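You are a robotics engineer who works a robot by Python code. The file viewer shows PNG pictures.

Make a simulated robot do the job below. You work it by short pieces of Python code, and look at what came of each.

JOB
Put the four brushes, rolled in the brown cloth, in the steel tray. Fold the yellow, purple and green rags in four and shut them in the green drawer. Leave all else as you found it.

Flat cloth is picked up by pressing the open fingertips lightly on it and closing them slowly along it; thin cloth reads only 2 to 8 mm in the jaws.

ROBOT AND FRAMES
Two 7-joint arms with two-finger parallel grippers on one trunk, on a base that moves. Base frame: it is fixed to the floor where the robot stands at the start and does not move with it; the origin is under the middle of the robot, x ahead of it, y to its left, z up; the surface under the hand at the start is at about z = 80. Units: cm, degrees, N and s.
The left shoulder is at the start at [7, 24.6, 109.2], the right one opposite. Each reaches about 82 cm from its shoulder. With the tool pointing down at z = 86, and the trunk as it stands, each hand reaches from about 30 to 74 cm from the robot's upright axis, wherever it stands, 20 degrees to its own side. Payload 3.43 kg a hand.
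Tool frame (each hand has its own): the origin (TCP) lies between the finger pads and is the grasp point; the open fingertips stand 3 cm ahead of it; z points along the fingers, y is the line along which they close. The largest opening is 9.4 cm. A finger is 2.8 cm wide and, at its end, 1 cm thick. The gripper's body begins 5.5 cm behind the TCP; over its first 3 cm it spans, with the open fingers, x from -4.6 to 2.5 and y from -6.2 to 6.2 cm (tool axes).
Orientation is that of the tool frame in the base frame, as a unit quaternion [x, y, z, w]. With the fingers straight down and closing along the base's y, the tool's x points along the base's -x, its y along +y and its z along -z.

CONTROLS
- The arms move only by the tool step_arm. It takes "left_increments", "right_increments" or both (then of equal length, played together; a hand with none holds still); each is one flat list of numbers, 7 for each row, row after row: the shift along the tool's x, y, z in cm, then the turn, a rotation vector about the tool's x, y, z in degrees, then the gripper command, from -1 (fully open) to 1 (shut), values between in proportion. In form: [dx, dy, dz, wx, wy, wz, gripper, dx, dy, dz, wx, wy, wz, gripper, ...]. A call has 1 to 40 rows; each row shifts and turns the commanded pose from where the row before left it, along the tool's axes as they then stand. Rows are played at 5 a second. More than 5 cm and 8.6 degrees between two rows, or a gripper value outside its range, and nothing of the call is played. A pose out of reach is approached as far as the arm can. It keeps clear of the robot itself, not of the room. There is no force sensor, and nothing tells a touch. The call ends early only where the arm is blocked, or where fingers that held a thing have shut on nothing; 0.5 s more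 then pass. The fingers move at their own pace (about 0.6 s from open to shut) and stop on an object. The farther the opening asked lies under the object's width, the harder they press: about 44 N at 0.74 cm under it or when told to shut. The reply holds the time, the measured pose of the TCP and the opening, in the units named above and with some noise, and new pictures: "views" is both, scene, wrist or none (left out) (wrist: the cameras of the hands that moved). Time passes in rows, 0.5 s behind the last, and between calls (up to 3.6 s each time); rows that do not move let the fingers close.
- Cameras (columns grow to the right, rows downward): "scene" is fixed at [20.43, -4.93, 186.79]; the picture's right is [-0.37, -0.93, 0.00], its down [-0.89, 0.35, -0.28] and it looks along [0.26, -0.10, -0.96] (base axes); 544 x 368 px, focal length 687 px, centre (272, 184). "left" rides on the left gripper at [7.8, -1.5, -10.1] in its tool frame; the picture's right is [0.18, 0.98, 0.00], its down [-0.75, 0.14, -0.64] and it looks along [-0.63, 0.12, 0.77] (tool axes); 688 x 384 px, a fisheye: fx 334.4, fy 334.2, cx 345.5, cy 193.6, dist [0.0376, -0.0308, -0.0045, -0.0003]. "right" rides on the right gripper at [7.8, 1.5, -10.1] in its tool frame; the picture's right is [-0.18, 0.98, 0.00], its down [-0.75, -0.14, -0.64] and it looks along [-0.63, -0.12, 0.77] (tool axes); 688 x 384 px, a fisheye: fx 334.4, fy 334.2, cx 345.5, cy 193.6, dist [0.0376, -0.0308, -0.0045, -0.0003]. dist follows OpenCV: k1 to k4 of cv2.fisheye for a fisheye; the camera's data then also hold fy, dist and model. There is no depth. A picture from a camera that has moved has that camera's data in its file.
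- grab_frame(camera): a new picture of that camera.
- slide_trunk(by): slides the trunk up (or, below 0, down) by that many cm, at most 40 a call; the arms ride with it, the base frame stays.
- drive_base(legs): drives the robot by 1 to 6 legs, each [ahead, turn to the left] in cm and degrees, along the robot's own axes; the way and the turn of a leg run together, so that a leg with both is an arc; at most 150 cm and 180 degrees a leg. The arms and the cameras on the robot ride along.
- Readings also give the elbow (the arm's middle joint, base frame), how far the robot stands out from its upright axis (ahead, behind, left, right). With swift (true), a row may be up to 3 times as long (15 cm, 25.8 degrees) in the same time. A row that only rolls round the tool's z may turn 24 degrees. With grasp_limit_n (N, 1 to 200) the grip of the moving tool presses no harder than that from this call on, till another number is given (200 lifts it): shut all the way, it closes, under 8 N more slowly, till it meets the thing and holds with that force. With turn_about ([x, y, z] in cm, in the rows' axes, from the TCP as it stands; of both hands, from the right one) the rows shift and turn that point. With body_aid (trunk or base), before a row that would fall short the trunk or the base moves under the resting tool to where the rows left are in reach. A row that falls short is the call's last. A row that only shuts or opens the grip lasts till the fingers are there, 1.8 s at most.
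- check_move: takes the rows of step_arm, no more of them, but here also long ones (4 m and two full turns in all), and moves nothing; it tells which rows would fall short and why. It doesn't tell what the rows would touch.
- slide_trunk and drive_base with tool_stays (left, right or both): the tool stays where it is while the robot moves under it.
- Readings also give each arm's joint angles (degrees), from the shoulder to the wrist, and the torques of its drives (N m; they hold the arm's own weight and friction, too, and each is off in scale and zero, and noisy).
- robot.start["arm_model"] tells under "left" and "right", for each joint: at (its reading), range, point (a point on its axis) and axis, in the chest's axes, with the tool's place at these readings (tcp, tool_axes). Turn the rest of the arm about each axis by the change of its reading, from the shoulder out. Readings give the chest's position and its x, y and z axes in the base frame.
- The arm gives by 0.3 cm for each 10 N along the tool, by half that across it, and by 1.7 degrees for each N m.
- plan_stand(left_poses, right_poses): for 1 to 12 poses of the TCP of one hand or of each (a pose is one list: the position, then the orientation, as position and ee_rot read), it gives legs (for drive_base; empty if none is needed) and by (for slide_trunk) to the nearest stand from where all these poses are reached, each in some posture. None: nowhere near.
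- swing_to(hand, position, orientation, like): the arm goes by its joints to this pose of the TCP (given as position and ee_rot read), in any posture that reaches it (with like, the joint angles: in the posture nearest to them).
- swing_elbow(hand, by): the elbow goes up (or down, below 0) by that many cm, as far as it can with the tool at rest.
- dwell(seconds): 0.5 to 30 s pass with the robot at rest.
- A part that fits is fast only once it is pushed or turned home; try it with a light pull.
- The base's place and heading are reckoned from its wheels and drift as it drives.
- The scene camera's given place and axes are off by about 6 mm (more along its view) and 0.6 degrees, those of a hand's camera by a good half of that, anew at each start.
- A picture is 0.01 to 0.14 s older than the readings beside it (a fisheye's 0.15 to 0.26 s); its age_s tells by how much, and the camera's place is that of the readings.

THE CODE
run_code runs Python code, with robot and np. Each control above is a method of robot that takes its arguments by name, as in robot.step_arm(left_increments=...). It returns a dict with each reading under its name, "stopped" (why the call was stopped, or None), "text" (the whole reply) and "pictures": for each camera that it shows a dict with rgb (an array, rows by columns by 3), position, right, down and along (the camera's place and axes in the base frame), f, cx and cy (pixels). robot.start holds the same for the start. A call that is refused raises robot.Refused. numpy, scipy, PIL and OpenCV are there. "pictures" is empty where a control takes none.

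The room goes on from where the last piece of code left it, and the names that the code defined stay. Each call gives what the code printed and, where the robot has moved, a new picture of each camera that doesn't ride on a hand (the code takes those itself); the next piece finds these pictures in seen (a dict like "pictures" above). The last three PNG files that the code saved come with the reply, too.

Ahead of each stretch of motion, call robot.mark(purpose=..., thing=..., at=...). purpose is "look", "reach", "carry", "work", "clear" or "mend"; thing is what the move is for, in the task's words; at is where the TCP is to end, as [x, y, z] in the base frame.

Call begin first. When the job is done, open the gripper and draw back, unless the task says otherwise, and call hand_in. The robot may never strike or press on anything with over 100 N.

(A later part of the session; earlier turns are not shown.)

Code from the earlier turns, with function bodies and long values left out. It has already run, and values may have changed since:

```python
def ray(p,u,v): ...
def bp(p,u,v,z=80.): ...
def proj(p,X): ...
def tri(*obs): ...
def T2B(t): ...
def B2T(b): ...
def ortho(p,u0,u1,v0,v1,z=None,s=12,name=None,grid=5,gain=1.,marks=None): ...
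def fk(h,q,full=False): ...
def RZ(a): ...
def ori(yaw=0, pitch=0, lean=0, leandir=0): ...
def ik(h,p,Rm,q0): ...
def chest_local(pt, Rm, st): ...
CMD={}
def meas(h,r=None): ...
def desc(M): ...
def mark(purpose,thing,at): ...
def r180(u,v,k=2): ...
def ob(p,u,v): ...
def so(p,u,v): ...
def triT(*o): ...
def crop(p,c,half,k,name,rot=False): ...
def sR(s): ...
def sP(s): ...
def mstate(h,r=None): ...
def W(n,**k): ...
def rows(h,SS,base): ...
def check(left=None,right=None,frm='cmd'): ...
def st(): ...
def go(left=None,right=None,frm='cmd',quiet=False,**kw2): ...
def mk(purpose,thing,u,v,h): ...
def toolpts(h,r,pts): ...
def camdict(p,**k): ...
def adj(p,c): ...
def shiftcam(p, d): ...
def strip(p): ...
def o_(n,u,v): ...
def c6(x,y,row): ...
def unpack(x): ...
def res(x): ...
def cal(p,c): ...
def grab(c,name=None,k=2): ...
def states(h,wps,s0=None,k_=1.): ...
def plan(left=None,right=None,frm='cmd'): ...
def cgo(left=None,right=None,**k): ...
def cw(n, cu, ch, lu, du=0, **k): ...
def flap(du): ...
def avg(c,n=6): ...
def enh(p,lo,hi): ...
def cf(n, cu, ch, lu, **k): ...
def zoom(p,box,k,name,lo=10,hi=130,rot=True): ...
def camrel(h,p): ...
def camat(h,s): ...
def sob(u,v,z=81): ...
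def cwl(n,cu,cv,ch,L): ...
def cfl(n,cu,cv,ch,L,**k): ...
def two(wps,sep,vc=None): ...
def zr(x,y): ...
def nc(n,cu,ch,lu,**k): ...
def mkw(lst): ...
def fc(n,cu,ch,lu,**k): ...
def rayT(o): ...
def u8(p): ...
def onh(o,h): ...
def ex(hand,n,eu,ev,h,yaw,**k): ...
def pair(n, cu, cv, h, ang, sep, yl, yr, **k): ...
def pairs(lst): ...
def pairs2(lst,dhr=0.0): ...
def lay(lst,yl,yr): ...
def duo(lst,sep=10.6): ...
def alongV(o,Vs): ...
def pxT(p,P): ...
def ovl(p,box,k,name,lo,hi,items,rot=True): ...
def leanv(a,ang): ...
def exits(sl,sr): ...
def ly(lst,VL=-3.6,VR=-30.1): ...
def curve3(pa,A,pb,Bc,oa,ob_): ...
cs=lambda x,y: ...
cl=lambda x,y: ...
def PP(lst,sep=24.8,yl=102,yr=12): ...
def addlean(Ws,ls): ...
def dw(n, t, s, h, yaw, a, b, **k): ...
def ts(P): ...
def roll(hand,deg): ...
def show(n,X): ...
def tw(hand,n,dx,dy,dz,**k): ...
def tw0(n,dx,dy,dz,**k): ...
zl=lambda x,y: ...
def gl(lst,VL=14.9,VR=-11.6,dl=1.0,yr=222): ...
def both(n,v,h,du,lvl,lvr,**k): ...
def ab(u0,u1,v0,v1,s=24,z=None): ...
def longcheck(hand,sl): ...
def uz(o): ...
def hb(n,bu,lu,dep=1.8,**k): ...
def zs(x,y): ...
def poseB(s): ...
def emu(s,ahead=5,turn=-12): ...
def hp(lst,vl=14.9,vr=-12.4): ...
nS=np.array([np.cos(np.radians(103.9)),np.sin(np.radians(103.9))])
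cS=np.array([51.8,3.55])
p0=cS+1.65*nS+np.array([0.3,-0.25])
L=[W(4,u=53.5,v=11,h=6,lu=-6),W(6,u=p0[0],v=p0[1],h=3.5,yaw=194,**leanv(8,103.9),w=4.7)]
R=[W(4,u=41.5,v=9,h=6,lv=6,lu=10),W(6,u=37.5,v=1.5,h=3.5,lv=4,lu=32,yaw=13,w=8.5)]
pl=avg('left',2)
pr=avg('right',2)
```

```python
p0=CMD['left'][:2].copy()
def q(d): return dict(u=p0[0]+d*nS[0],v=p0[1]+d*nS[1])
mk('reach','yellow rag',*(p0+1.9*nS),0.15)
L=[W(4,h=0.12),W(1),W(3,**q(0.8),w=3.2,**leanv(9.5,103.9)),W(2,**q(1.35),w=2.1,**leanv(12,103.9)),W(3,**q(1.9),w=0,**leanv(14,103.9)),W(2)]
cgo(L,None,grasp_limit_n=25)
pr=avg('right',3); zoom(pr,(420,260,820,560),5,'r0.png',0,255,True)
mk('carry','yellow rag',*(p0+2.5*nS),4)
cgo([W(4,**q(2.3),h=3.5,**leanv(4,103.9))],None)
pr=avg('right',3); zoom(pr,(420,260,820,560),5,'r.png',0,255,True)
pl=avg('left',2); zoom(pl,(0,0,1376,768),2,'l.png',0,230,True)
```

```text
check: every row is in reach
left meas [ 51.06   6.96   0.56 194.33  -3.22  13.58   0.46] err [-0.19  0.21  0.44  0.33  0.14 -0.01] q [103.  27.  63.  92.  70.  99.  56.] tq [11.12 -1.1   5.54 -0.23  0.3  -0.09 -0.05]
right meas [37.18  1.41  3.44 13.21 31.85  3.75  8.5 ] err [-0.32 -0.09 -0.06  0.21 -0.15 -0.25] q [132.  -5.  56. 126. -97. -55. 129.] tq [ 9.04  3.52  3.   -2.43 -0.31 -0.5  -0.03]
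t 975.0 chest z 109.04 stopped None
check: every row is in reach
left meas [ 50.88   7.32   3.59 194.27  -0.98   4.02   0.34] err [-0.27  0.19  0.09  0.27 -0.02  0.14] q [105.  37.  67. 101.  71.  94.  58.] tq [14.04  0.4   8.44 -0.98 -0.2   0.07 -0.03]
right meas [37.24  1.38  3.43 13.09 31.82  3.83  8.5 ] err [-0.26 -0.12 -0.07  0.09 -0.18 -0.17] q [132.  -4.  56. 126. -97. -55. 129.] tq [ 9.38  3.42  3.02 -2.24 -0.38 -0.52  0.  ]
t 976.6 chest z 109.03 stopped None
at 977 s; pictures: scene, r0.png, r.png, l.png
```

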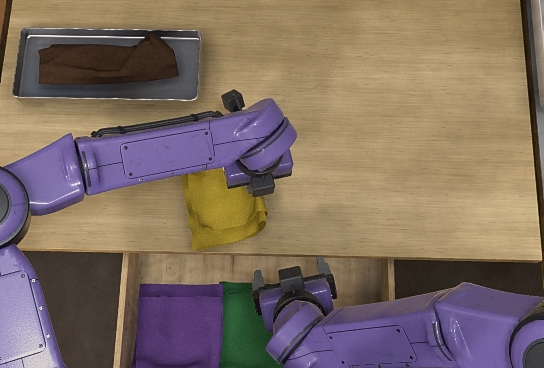

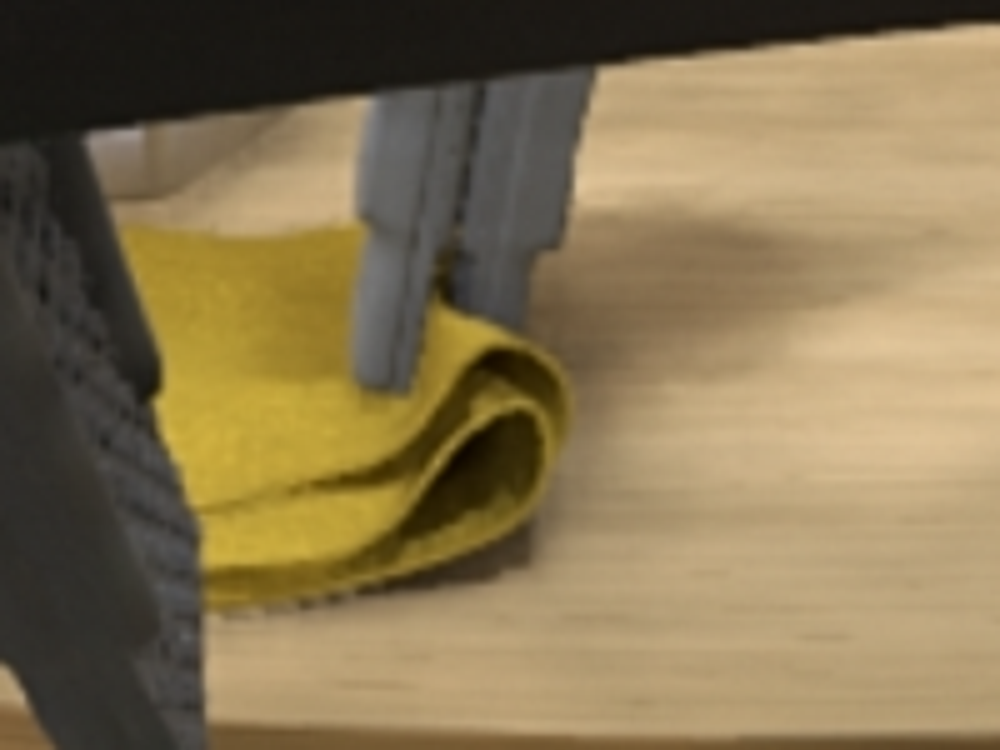

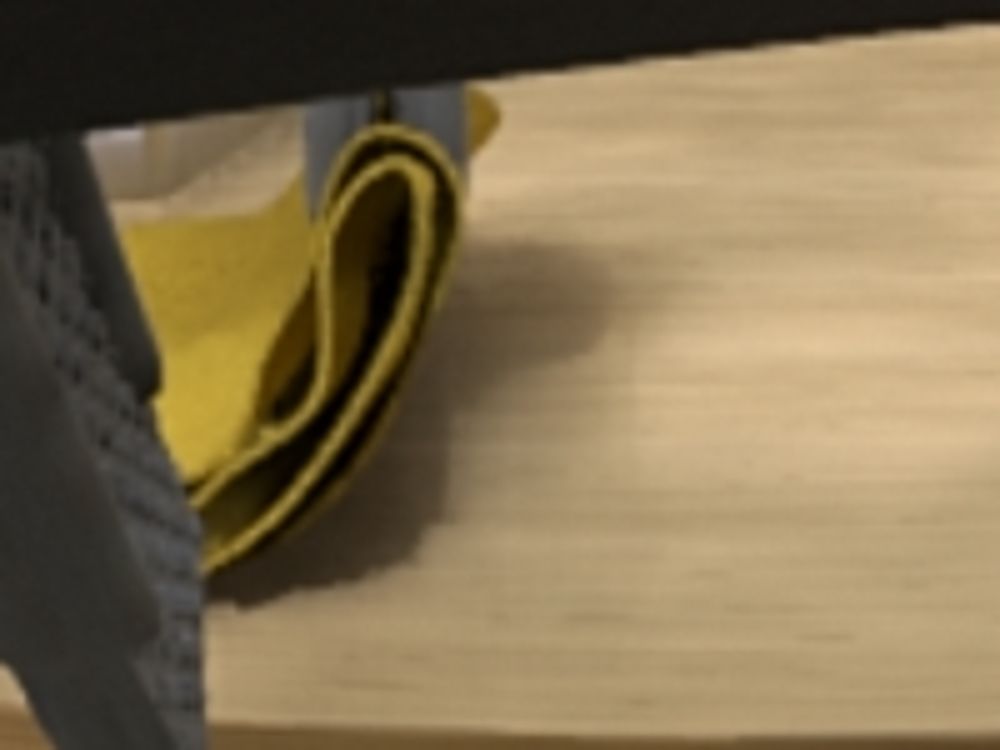

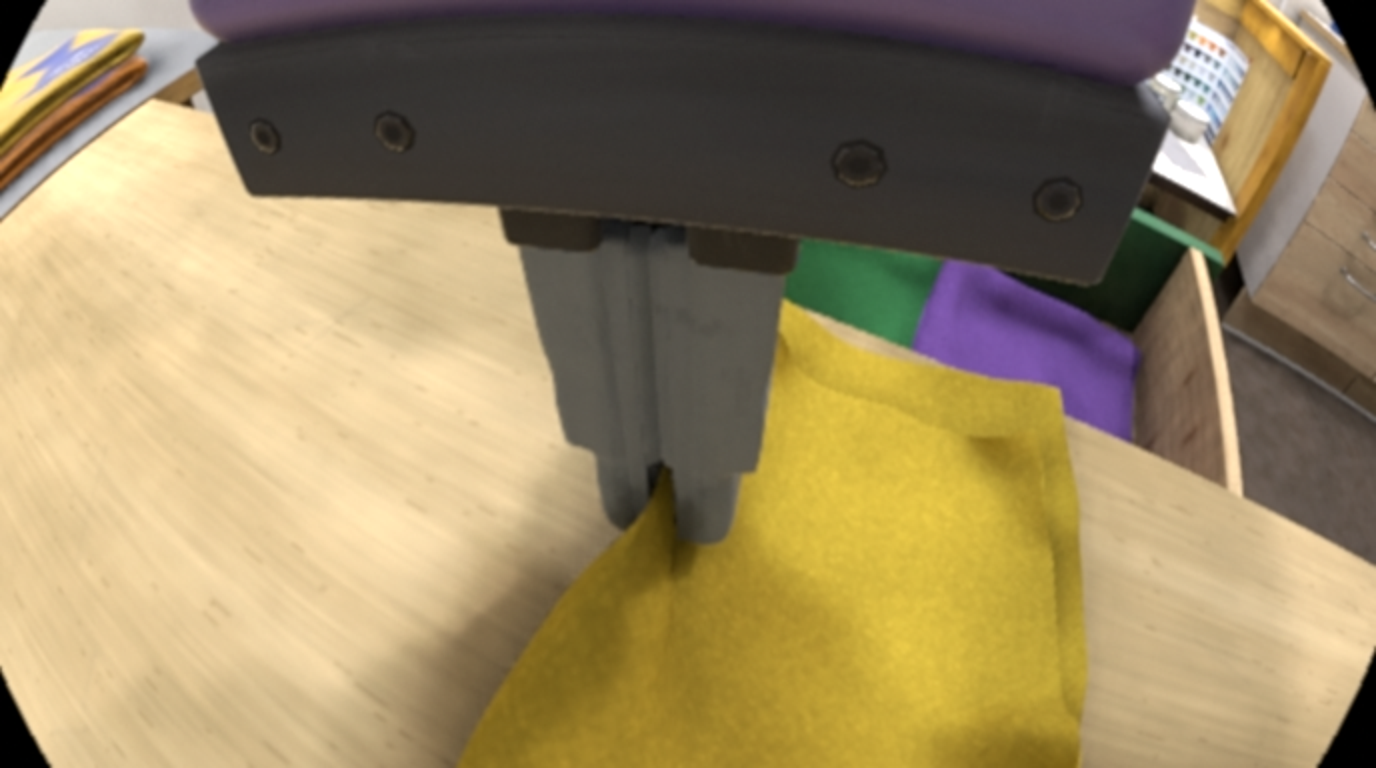

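```python
mk('carry','yellow rag',50.5,9,16.5)
L=[W(8,u=50.5,v=9.5,h=16.5,lu=0,lv=0)]
R=[W(8,u=36.5,v=-1,h=13,lu=30,lv=8,yaw=22)]
cgo(L,R)
pr=avg('right',3); zoom(pr,(0,0,1376,768),2,'r.png',0,255,True)
pl=avg('left',2); zoom(pl,(0,0,1376,768),2,'l.png',0,230,True)
```

```text
check: every row is in reach
left meas [ 50.18   9.72  16.56 194.5    0.11   0.04   0.34] err [-0.32  0.22  0.06  0.5   0.11  0.04] q [119.  46.  72. 105.  76. 106.  49.] tq [12.58 -0.86  8.17 -1.56 -0.17 -0.03 -0.05]
right meas [36.25 -1.11 12.93 22.17 30.04  8.15  8.5 ] err [-0.25 -0.11 -0.07  0.17  0.04  0.15] q [143.  14.  61. 134. -80. -53. 100.] tq [ 8.87  2.53  3.21 -3.76 -0.34 -0.33 -0.05]
t 978.9 chest z 109.07 stopped None
at 981 s; pictures: scene, r.png, l.png
```

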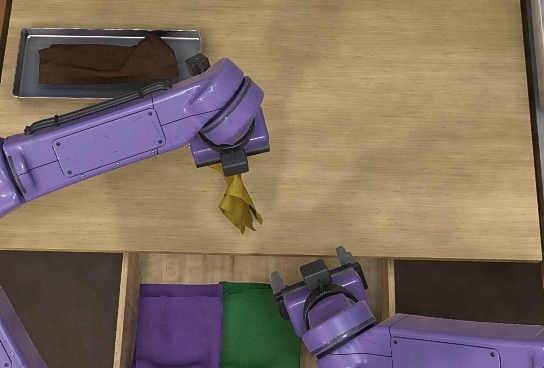

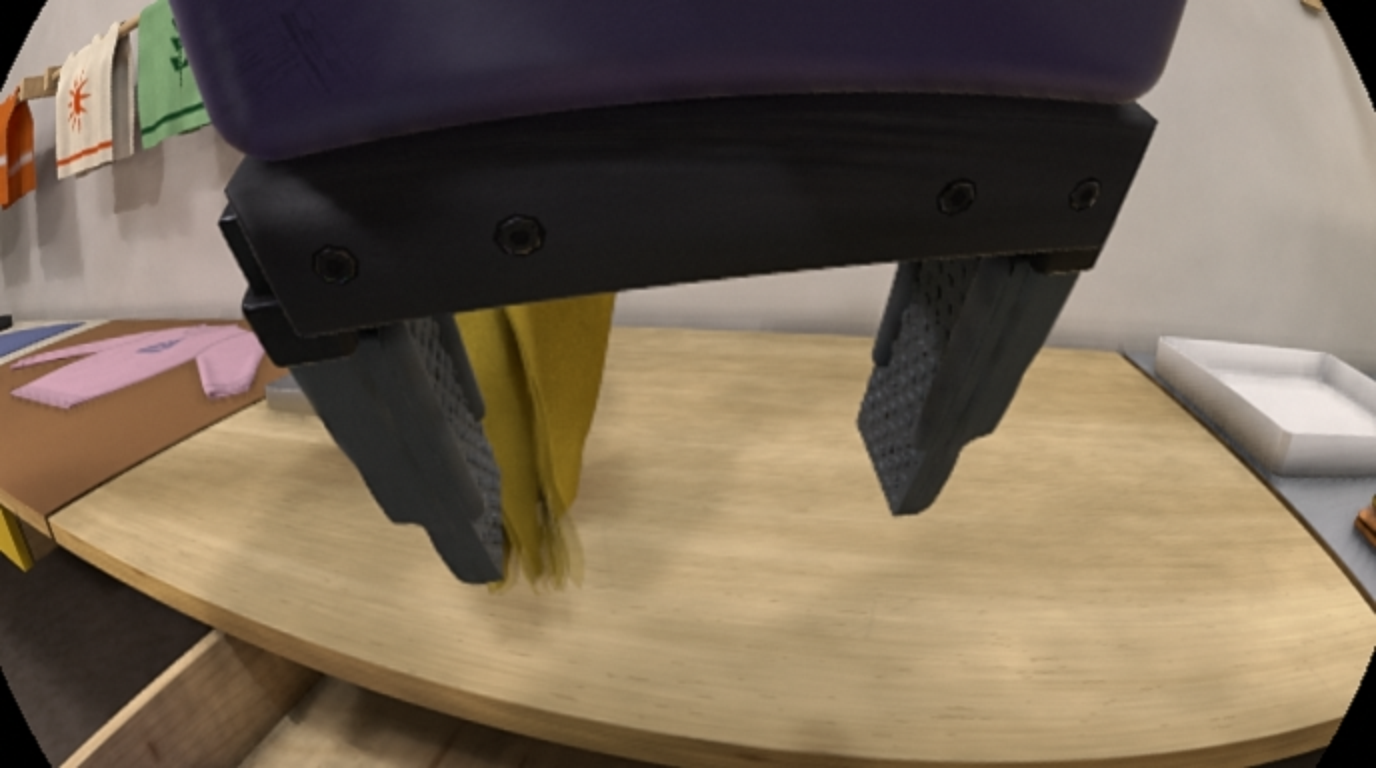

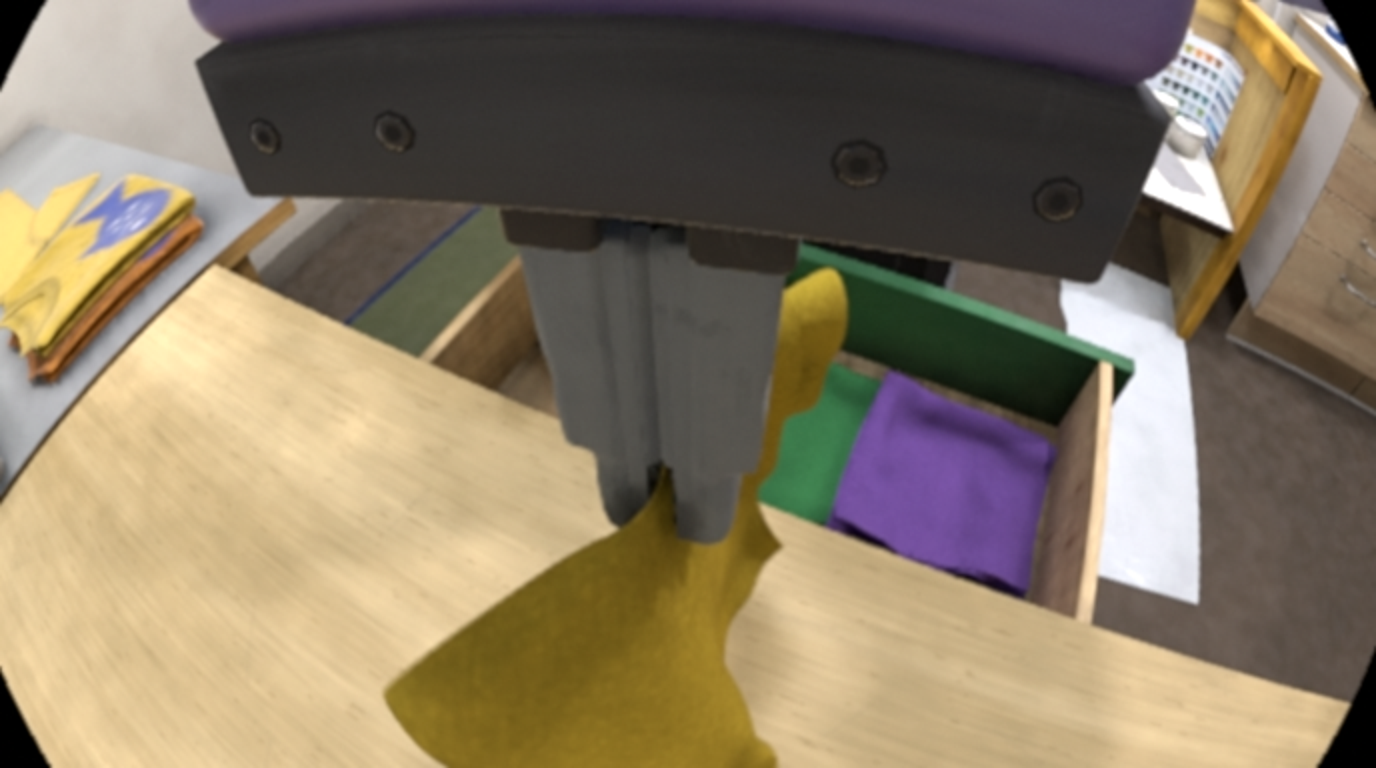

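```python
mk('carry','yellow rag',33.5,-5.6,7)
R=[W(7,u=35,v=-22,h=10,lu=10,lv=6,yaw=55,w=4),W(6,u=31,v=-32,h=6,lu=0,lv=8,yaw=88,w=0)]
L=[W(4,u=49.5,v=8.5,h=16.5,yaw=172),W(9,u=36.5,v=-3,h=16,yaw=102),W(5,u=33.8,v=-5.8,h=7,yaw=90)]
cgo(L,R)
pl=avg('left',2); zoom(pl,(0,0,1376,768),2,'l.png',0,230,True)
pr=avg('right',2); zoom(pr,(0,0,1376,768),2,'r.png',0,255,True)
```

```text
check: every row is in reach
left meas [33.59 -5.72  7.09 90.33 -0.35  0.09  0.34] err [-0.21  0.08  0.09  0.33 -0.35  0.09] q [109.  18.  74. 116.  77.  88. -10.] tq [10.9   1.66  7.81 -1.15 -0.29 -0.16  0.  ]
right meas [ 30.8  -32.1    6.01  88.04   0.03   7.92   0.  ] err [-0.2  -0.1   0.01  0.04  0.03 -0.08] q [138.  79.  38. 129. -53. -92. -28.] tq [ 7.94 -6.49  5.78  0.2   0.08 -0.1  -0.01]
t 985.2 chest z 109.1 stopped None
at 987 s; pictures: scene, l.png, r.png
```

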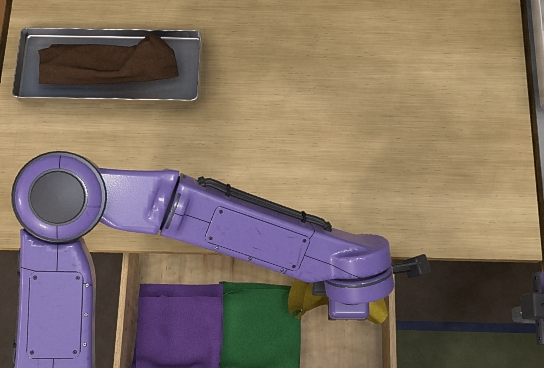

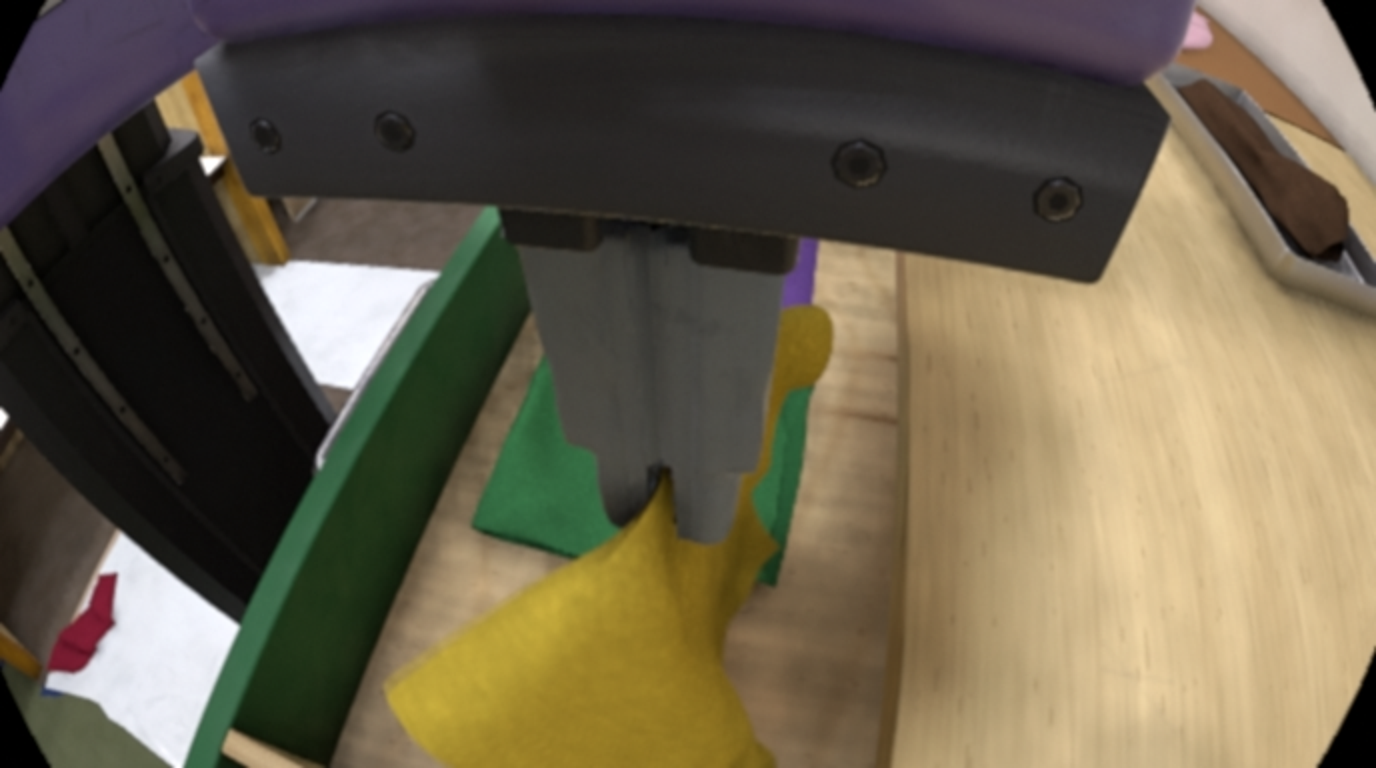

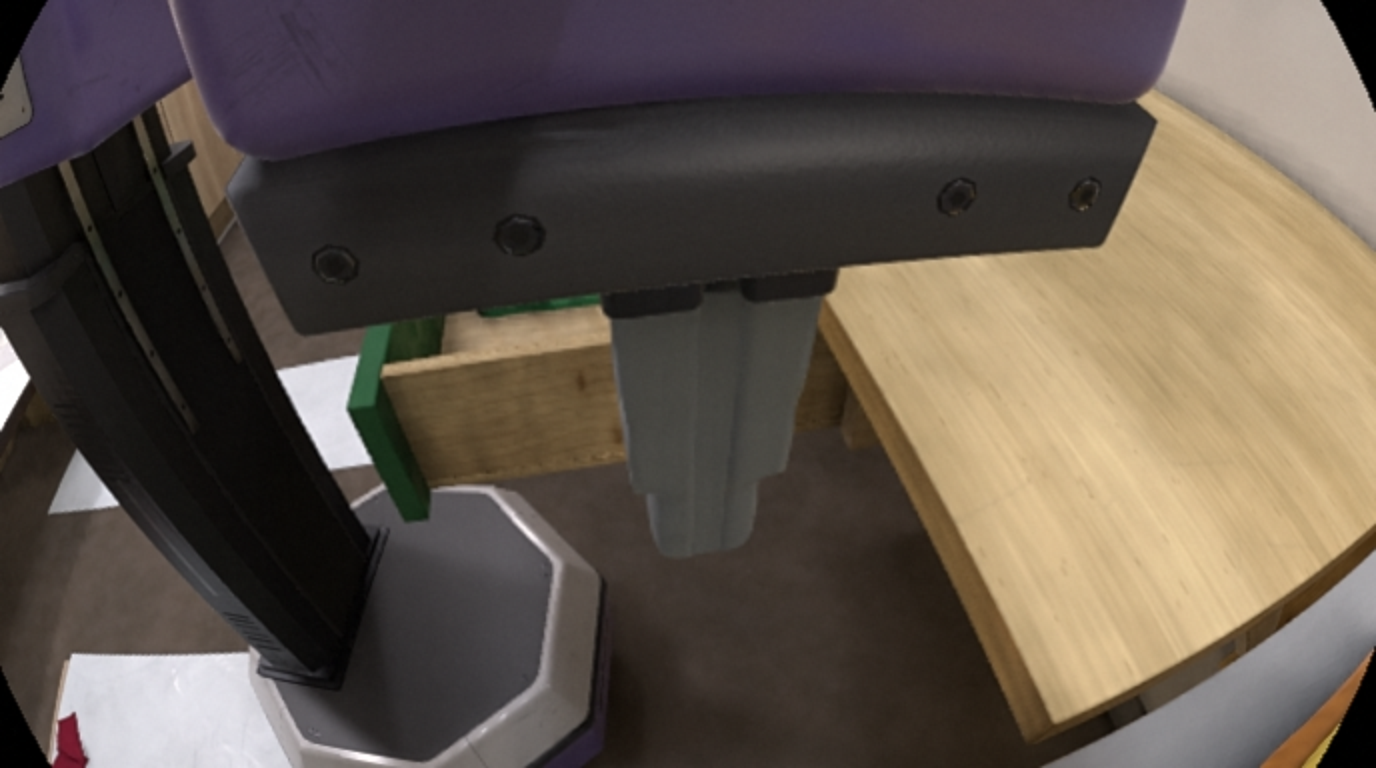

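```python
print('front foot',[onh(ob(pl,*q_),-10.75) for q_ in [(335,755),(420,540),(528,320)]],'wall top',onh(ob(pl,228,733),-3.7),'green corner',onh(ob(pl,473,525),-10.3))
mk('carry','yellow rag',31.5,-6.3,-2)
cgo([W(4,u=38.2,v=-6.2,h=3.6),W(4,u=35.2,v=-6.3,h=0.9),W(4,u=31.3,h=-2.2)],None)
pl=avg('left',3); zoom(pl,(0,0,1376,768),2,'l.png',0,200,True)
ps=avg('scene',4); zoom(ps,(500,480,840,736),6,'z.png',0,220,False)
```

```text
front foot [array([ 18.6, -13.5,  69.2]), array([18.6, -1.4, 69.2]), array([19. , 15.1, 69.2])] wall top [ 17.6 -14.5  76.3] green corner [21.4 -0.1 69.7]
check: every row is in reach
left meas [31.03 -6.27 -2.11 90.33 -0.35  0.09  0.34] err [-0.27  0.03  0.09  0.33 -0.35  0.09] q [ 99.  13.  68. 115.  67.  81.   0.] tq [10.75  2.09  8.26  0.29 -0.26  0.    0.  ]
right meas [ 30.8  -32.11   6.02  88.04   0.03   7.92   0.  ] err [-0.2  -0.11  0.02  0.04  0.03 -0.08] q [138.  79.  38. 129. -53. -91. -28.] tq [ 7.49 -6.55  5.76  0.25  0.01 -0.03 -0.05]
t 989.5 chest z 109.14 stopped None
at 990 s; pictures: scene, l.png, z.png
```

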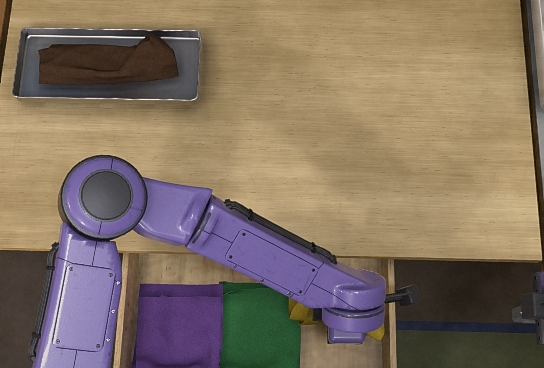

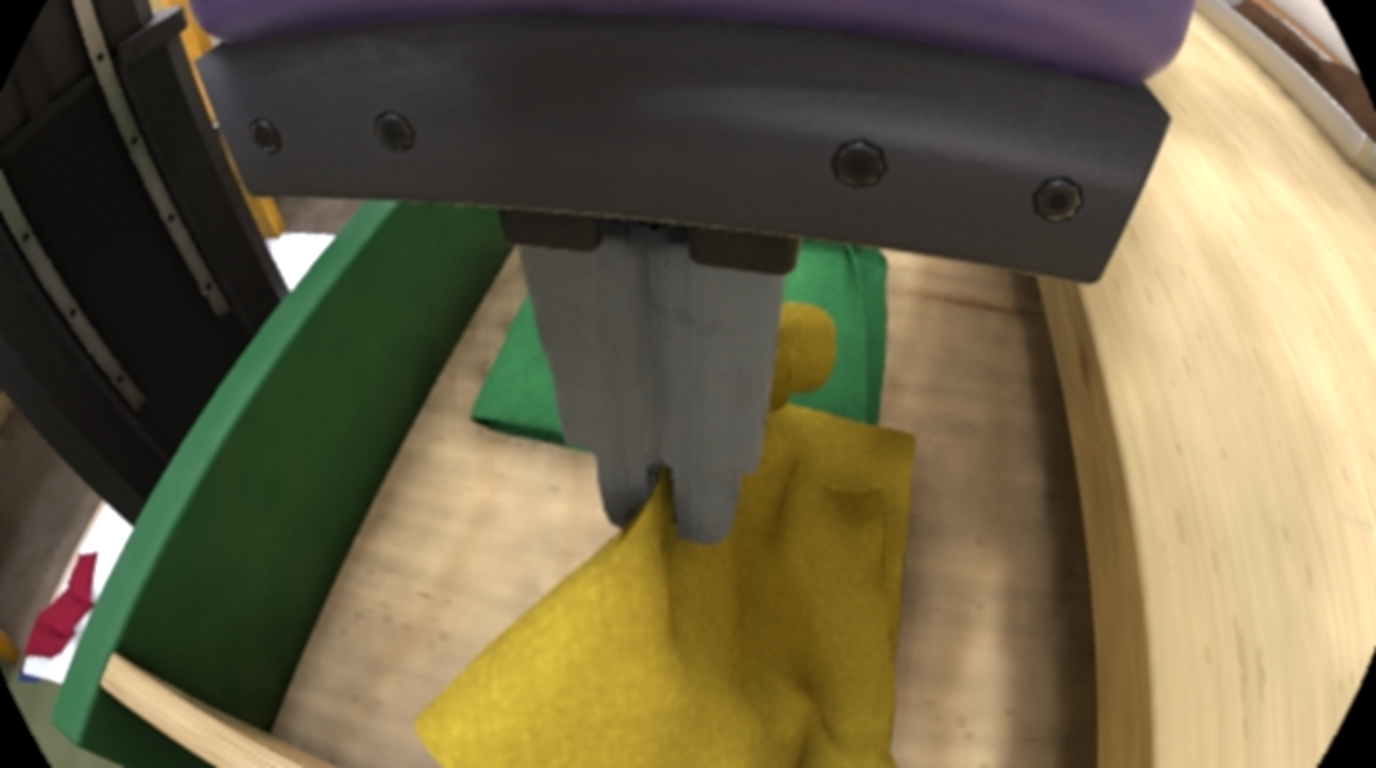

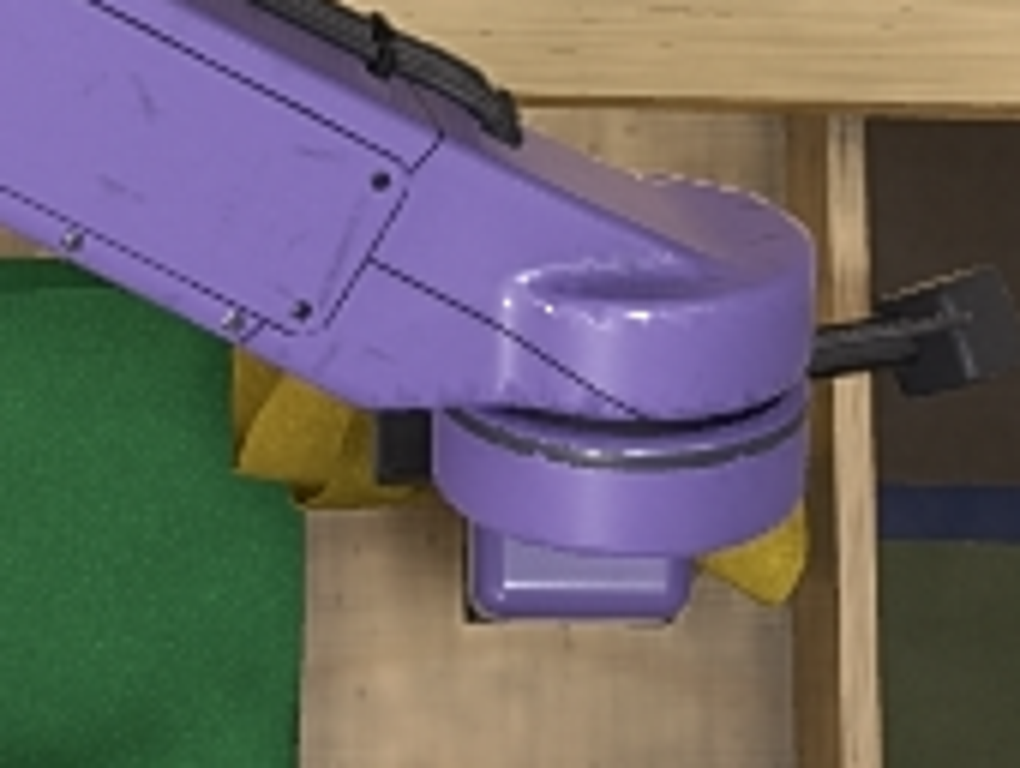

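```python
mk('carry','yellow rag',25,-6.3,-9.5)
cgo([W(5,u=28.3,h=-4.8,lu=25)],None)
pl=avg('left',2); zoom(pl,(0,0,1376,768),2,'l0.png',0,200,True)
cgo([W(3,u=26.2,h=-7.3,lu=15),W(3,u=25.3,h=-9.2,lu=4)],None)
pl=avg('left',2); zoom(pl,(0,0,1376,768),2,'l.png',0,200,True)
```

```text
check: every row is in reach
left meas [28.06 -6.28 -4.69 90.37 25.   -0.31  0.34] err [-0.24  0.02  0.11  0.37 -0.   -0.31] q [104.  -7.  59. 122.  41.  90.  30.] tq [ 9.62  2.16  6.78  0.33 -0.46  0.14  0.02]
right meas [ 30.8  -32.11   6.01  88.04   0.03   7.92   0.  ] err [-0.2  -0.11  0.01  0.04  0.03 -0.08] q [138.  79.  38. 129. -53. -91. -28.] tq [ 8.02 -6.13  5.68  0.14  0.07 -0.12 -0.02]
t 991.3 chest z 109.14 stopped None
check: every row is in reach
left meas [25.09 -6.32 -9.1  90.39  3.94 -0.27  0.34] err [-0.21 -0.02  0.1   0.39 -0.06 -0.27] q [ 92.   3.  60. 117.  52.  77.  19.] tq [ 9.61  0.92  7.15  1.08 -0.28 -0.15 -0.03]
right meas [ 30.79 -32.13   6.01  88.04   0.03   7.92   0.  ] err [-0.21 -0.13  0.01  0.04  0.03 -0.08] q [138.  79.  38. 129. -53. -91. -28.] tq [ 7.75 -6.71  5.77  0.18  0.1  -0.12 -0.03]
t 993.1 chest z 109.14 stopped None
at 993 s; pictures: scene, l0.png, l.png
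```

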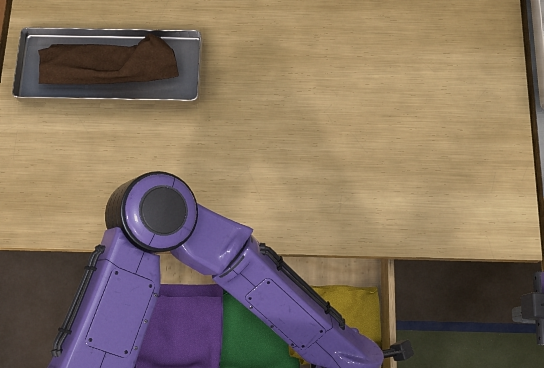

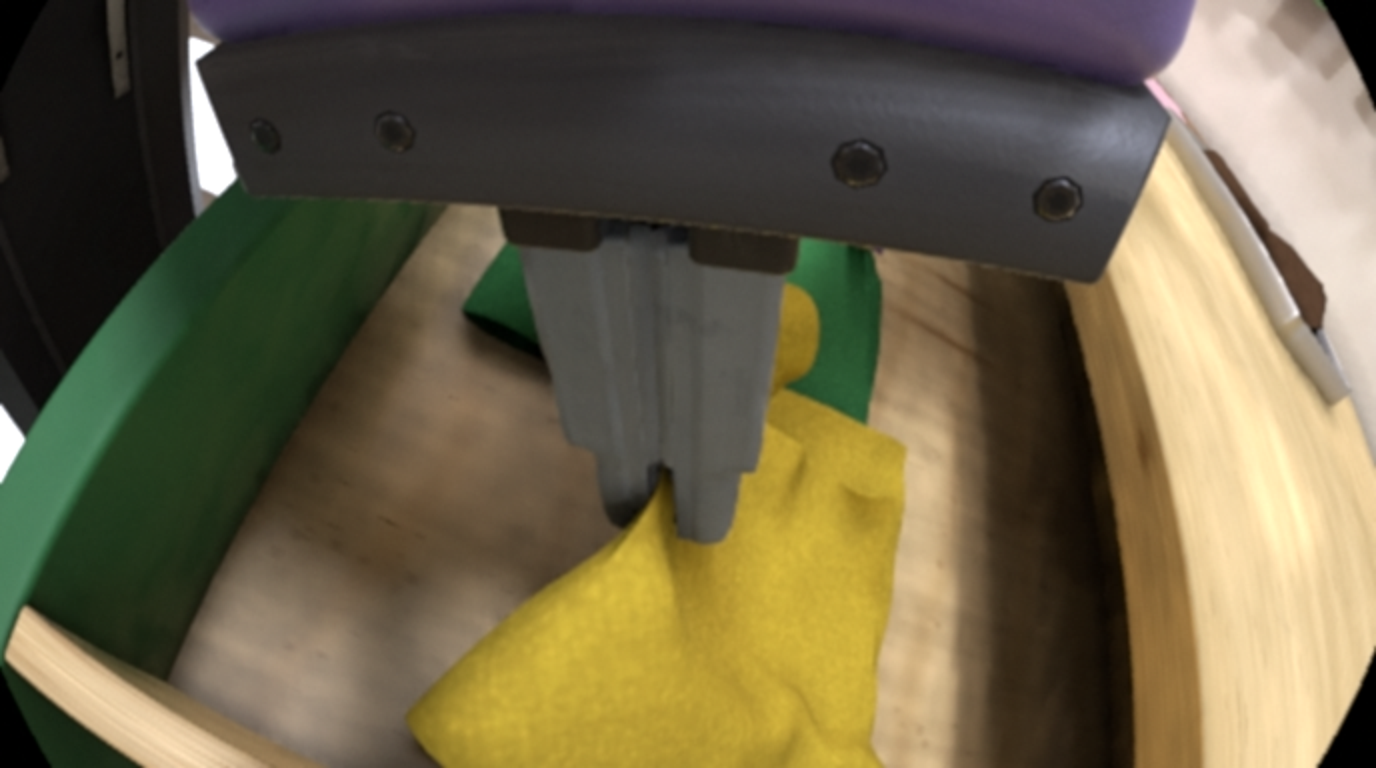

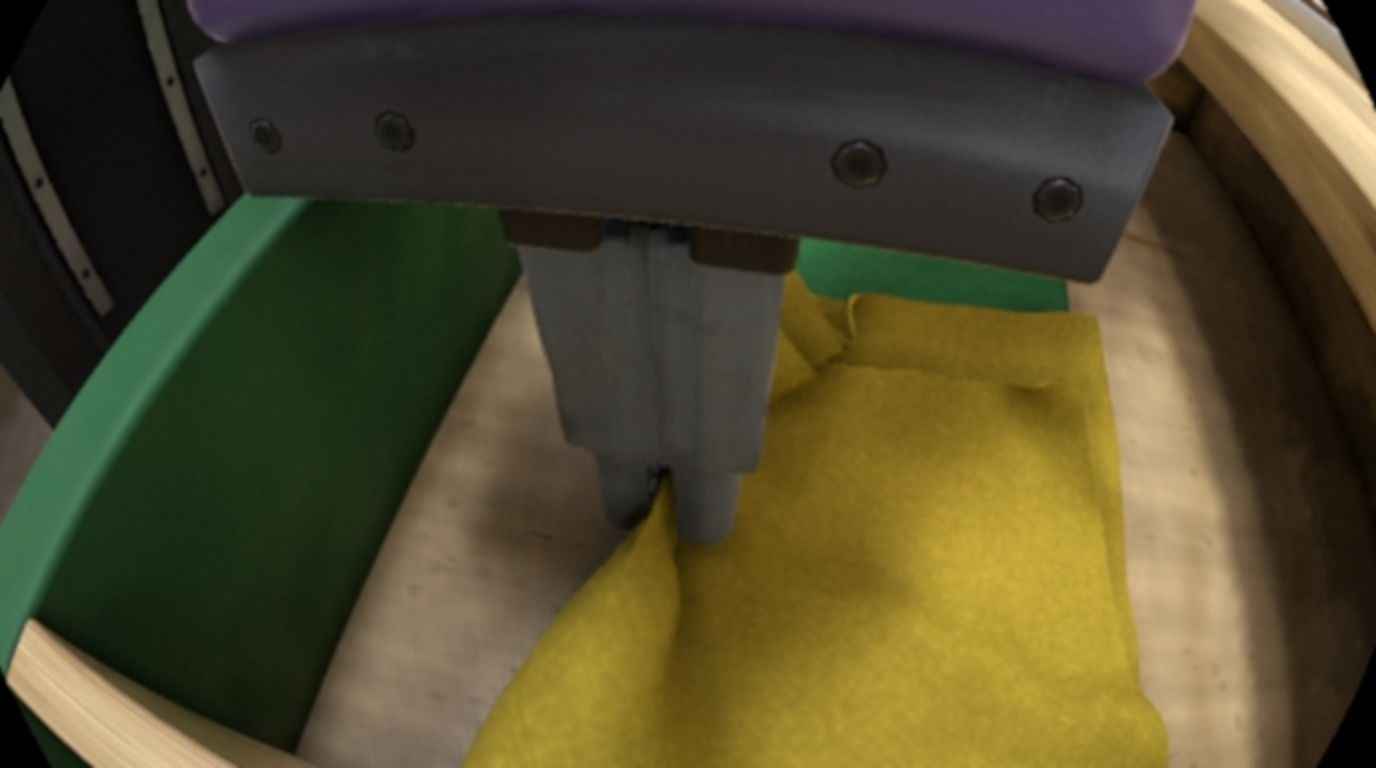

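```python
mk('clear','yellow rag',26,-6,-1)
cgo([W(3,u=24.5,h=-9.2,w=2.3,lu=0),W(3,u=22.7,h=-9.1,lu=-6),W(2,u=22.7,h=-7,lu=-6),W(4,u=26.5,v=-5,h=-1,lu=-2,w=6)],None)
pl=avg('left',2); zoom(pl,(0,0,1376,768),2,'l.png',0,200,True)
```

```text
check: every row is in reach
left meas [26.25 -4.97 -0.96 90.49 -1.94  0.18  6.02] err [-0.25  0.03  0.04  0.49  0.06  0.18] q [100.  13.  70. 123.  66.  82.   7.] tq [10.36  0.97  7.58  0.17 -0.14 -0.09  0.01]
right meas [ 30.79 -32.12   6.01  88.04   0.03   7.92   0.  ] err [-0.21 -0.12  0.01  0.04  0.03 -0.08] q [138.  79.  38. 129. -53. -91. -28.] tq [ 7.77 -6.62  5.68  0.12  0.07 -0.08 -0.02]
t 996.4 chest z 109.14 stopped None
at 996 s; pictures: scene, l.png
```

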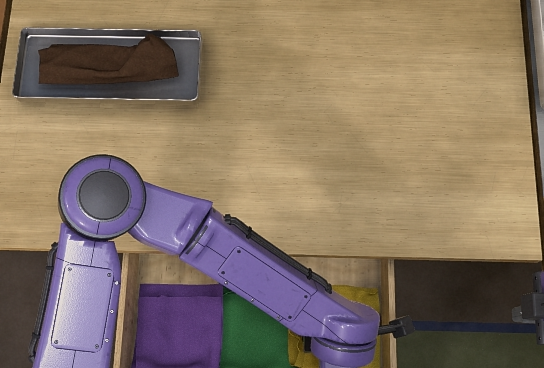

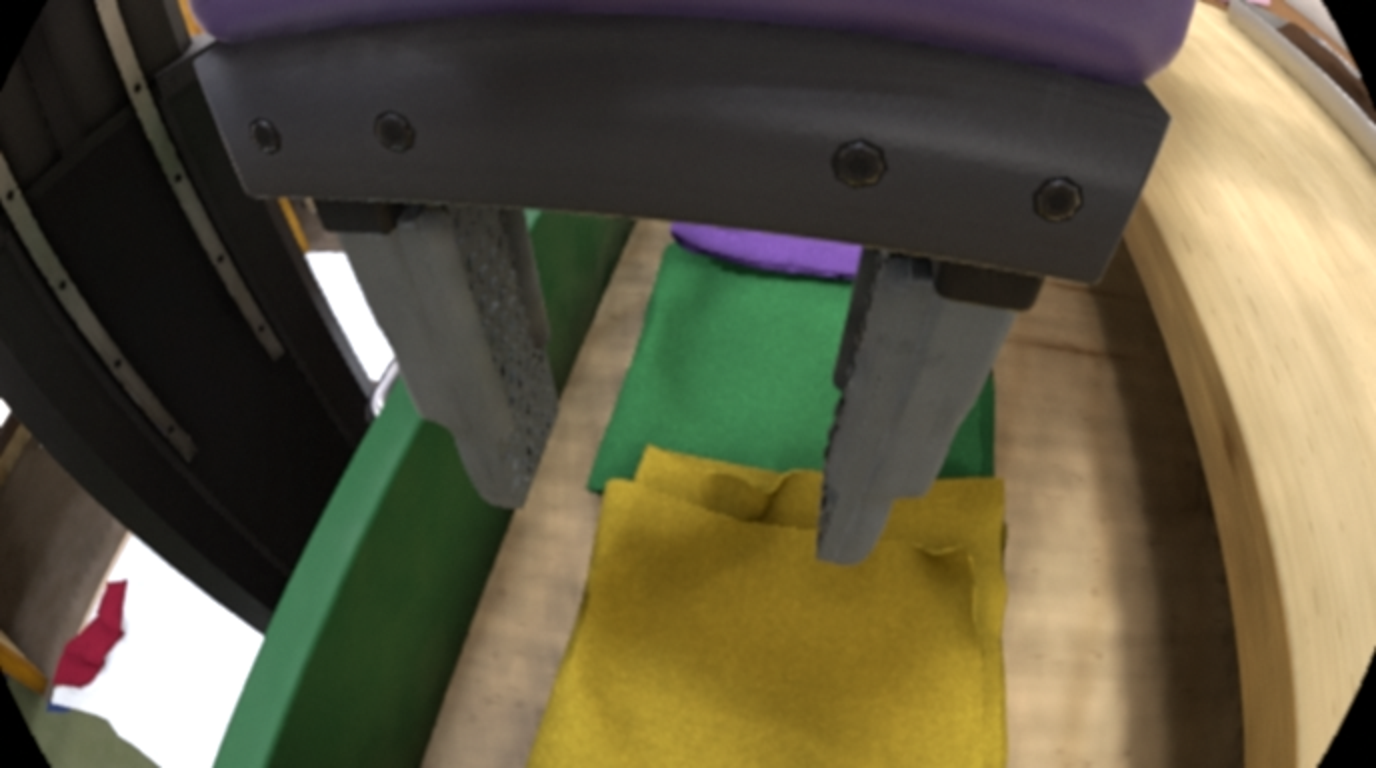

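```python
ortho(enh(pl,0,200),16,42,-16,10,s=30,grid=2,name='a.png',z=70)
L1=[W(4,u=18,v=-5,h=0,lu=-12,w=0),W(2,u=15,h=-1.5,lu=-12),W(3,u=14.6,h=-6,lu=-10)]
r=check(L1,None)
longcheck('left',[[18,-5,0,90,-12,0,0],[14.6,-5,-6,90,-10,0,0],[20,-5,-6.3,90,0,0,0],[26,-5,-6.6,90,14,0,0],[33,-5,-7,90,30,0,0],[41,-5,-7.3,90,38,0,0]])
```

```text
check: every row is in reach
every row is in reach
at 996 s; pictures: scene, a.png
```

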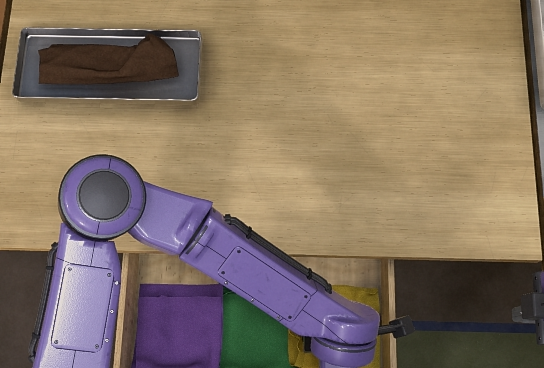

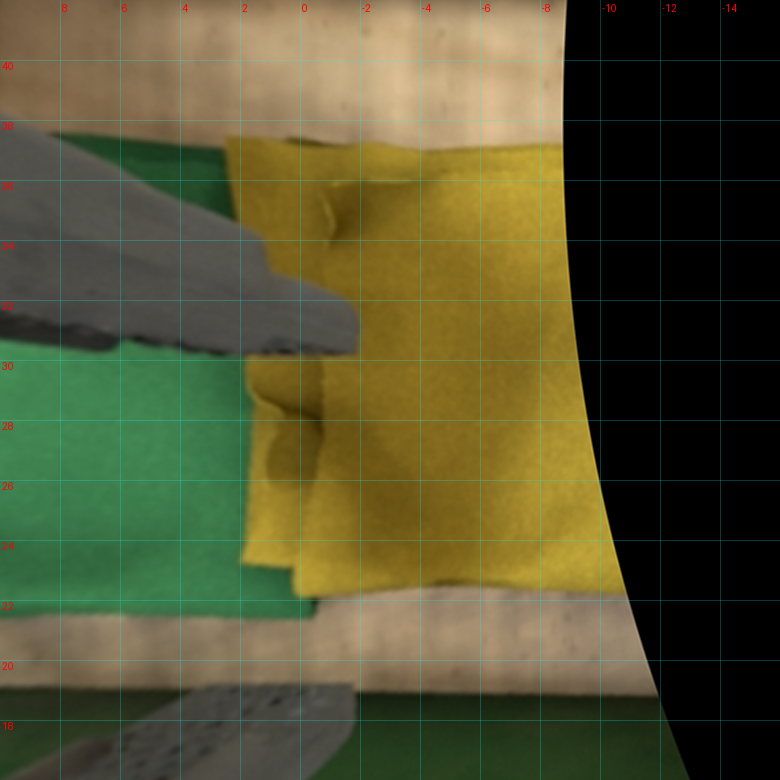

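```python
mk('reach','green drawer',14.6,-5,-6)
go(L1,None)
ps=avg('scene',8); zoom(ps,(220,490,840,736),4,'z.png',0,200,False)
pl=avg('left',2); zoom(pl,(0,0,1376,768),2,'l.png',0,200,True)
```

```text
STOPPED clock: 998.8
left_position: [11.97, -10.45, 80.7]
left_ee_rot: [-0.555, 0.827, 0.073, -0.05]
left_width: 2.0
left_joint angles: [91.7, 4.4, 71.3, 128.0, 64.4, 79.3, 22.5]
left_joint torques: [8.57, 1.41, 6.52, 0.04, -0.71, -0.53, -0.08]
left_elbow: [43.8, 2.3, 108.9]
right_position: [15.79, -41.87, 88.97]
right_ee_rot: [-0.538, 0.84, 0.039, 0.057]
right_width: 0.0
right_joint angles: [137.6, 78.9, 38.1, 129.4, -53.0, -91.4, -28.2]
right_joint torques: [8.26, -5.99, 6.01, 0.23, 0.16, -0.18, 0.04]
right_elbow: [-18.6, -47.6, 112.9]
left joints allow a turn about the tool's z of: [50.0, -180.0]
trunk travel left (down, up): [-67.2, 16.8]
robot x, y, heading: [0.71, 3.45, -35.2]
stands out: [45.0, 27.0, 32.0, 60.0]
chest position: [0.85, 3.14, 109.08]
chest axes: [[0.8187, -0.5742, -0.0043], [0.5742, 0.8187, -0.0004], [0.0038, -0.0021, 1.0]]
stopped in row 9 (left hand): the arm was blocked; the commanded pose is now the measured one
left meas [ 14.55  -5.01  -2.25  90.49 -10.15  -0.18   2.  ] err [0. 0. 0. 0. 0. 0.] q [ 92.   4.  71. 128.  64.  79.  22.] tq [ 8.57  1.41  6.52  0.04 -0.71 -0.53 -0.08]
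right meas [ 30.76 -32.09   6.    88.04   0.03   7.92   0.  ] err [-0.24 -0.09 -0.    0.04  0.03 -0.08] q [138.  79.  38. 129. -53. -91. -28.] tq [ 8.26 -5.99  6.01  0.23  0.16 -0.18  0.04]
t 998.8 chest z 109.08 stopped stopped in row 9 (left hand): the arm was blocked; the commanded pose is now the measured one
at 999 s; pictures: scene, z.png, l.png
```

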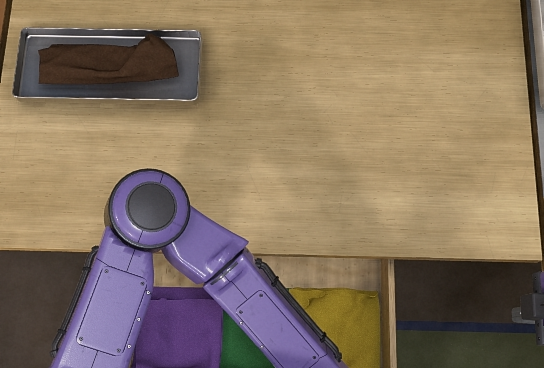

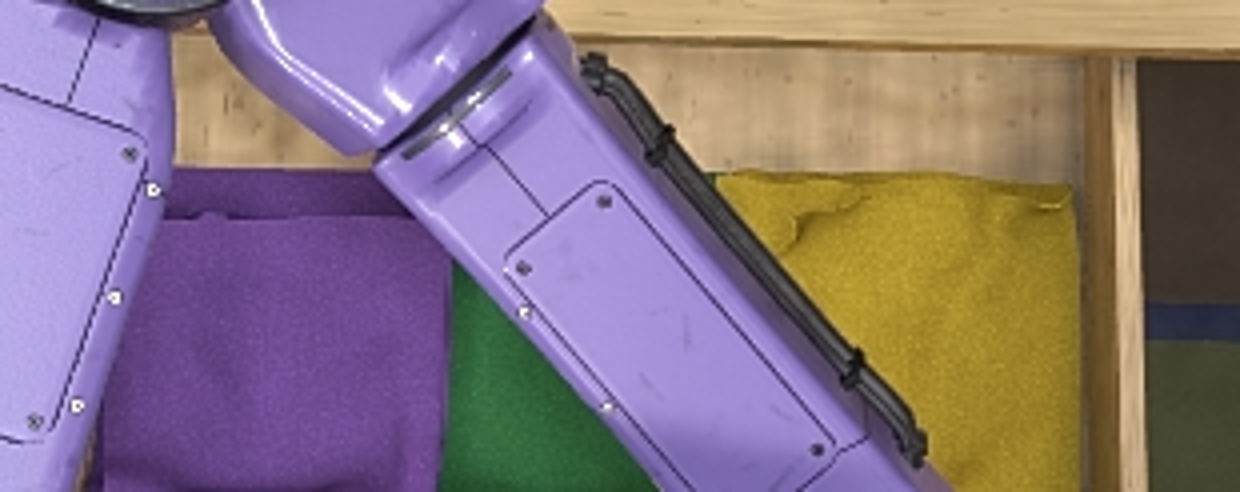

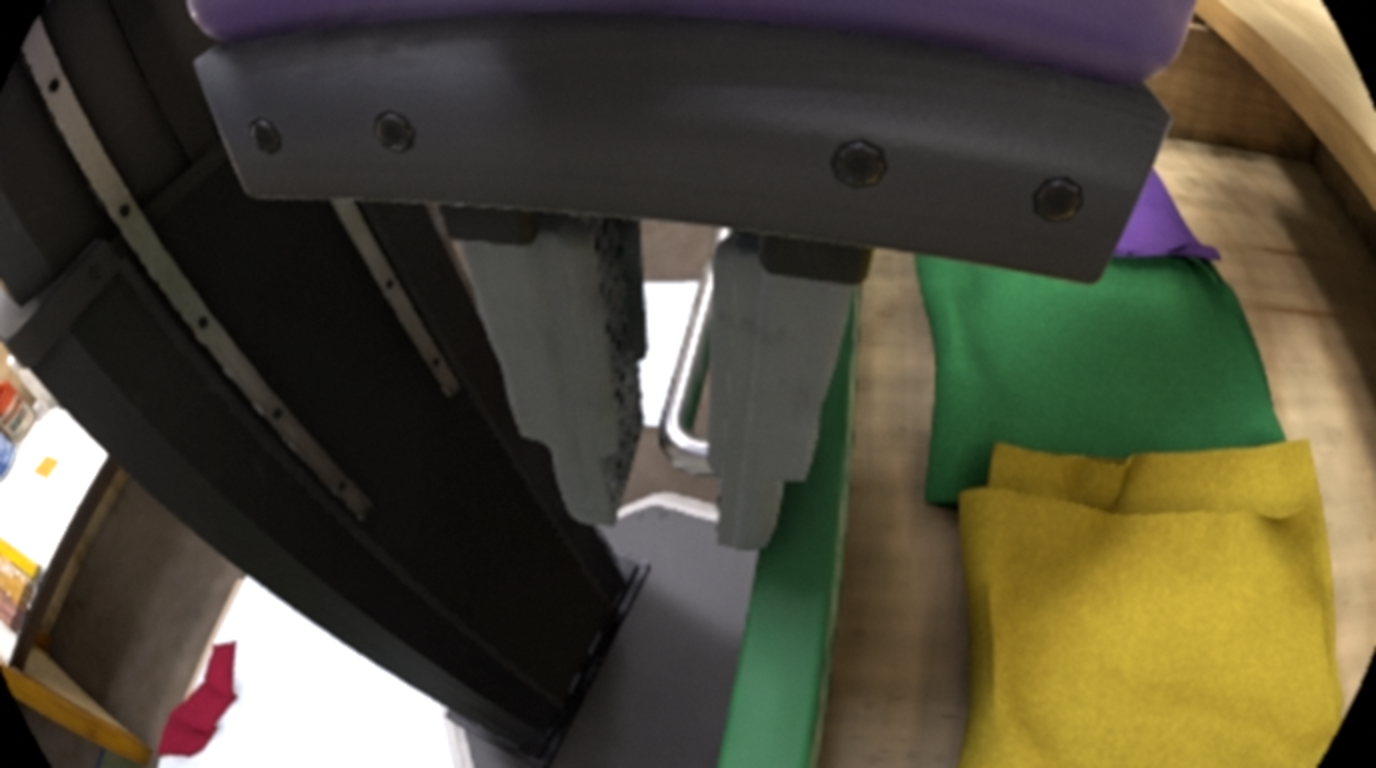

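```python
print('top outer',[onh(ob(pl,*q_),-2.8) for q_ in [(755,570),(737,680),(722,760)]],'top inner',[onh(ob(pl,*q_),-2.8) for q_ in [(843,500),(822,690)]])
print(CMD['left'])
CMD['left'][6]=0
mk('mend','green drawer',14.2,-5,-1.8)
go([W(2,u=14.3,h=-1.8,w=0),W(4)],None,grasp_limit_n=60)
pl=avg('left',2); zoom(pl,(0,0,1376,768),2,'l.png',0,200,True)
print('top outer',[onh(ob(pl,*q_),-2.8) for q_ in [(755,570)]])
```

```text
top outer [array([16.4, -6.7, 77.2]), array([16.4, -9.1, 77.2]), array([ 16.4, -10.7,  77.2])] top inner [array([18.1, -4.9, 77.2]), array([18.1, -9.1, 77.2])]
[ 14.55  -5.01  -2.25  90.49 -10.15  -0.18   0.  ]
left meas [ 14.37  -5.15  -1.75  90.49 -10.31  -0.22   0.  ] err [ 0.07 -0.14  0.05 -0.   -0.16 -0.03] q [ 92.   4.  72. 128.  65.  80.  23.] tq [ 8.59  0.52  7.33  0.92 -0.11 -0.14 -0.03]
right meas [ 30.8  -32.1    6.02  88.04   0.03   7.92   0.  ] err [-0.2  -0.1   0.02  0.04  0.03 -0.08] q [138.  79.  38. 129. -53. -91. -28.] tq [ 7.82 -6.54  5.68  0.2   0.05 -0.11  0.  ]
t 1000.1 chest z 109.16 stopped None
top outer [array([16.2, -6.6, 77.2])]
at 1000 s; pictures: scene, l.png
```

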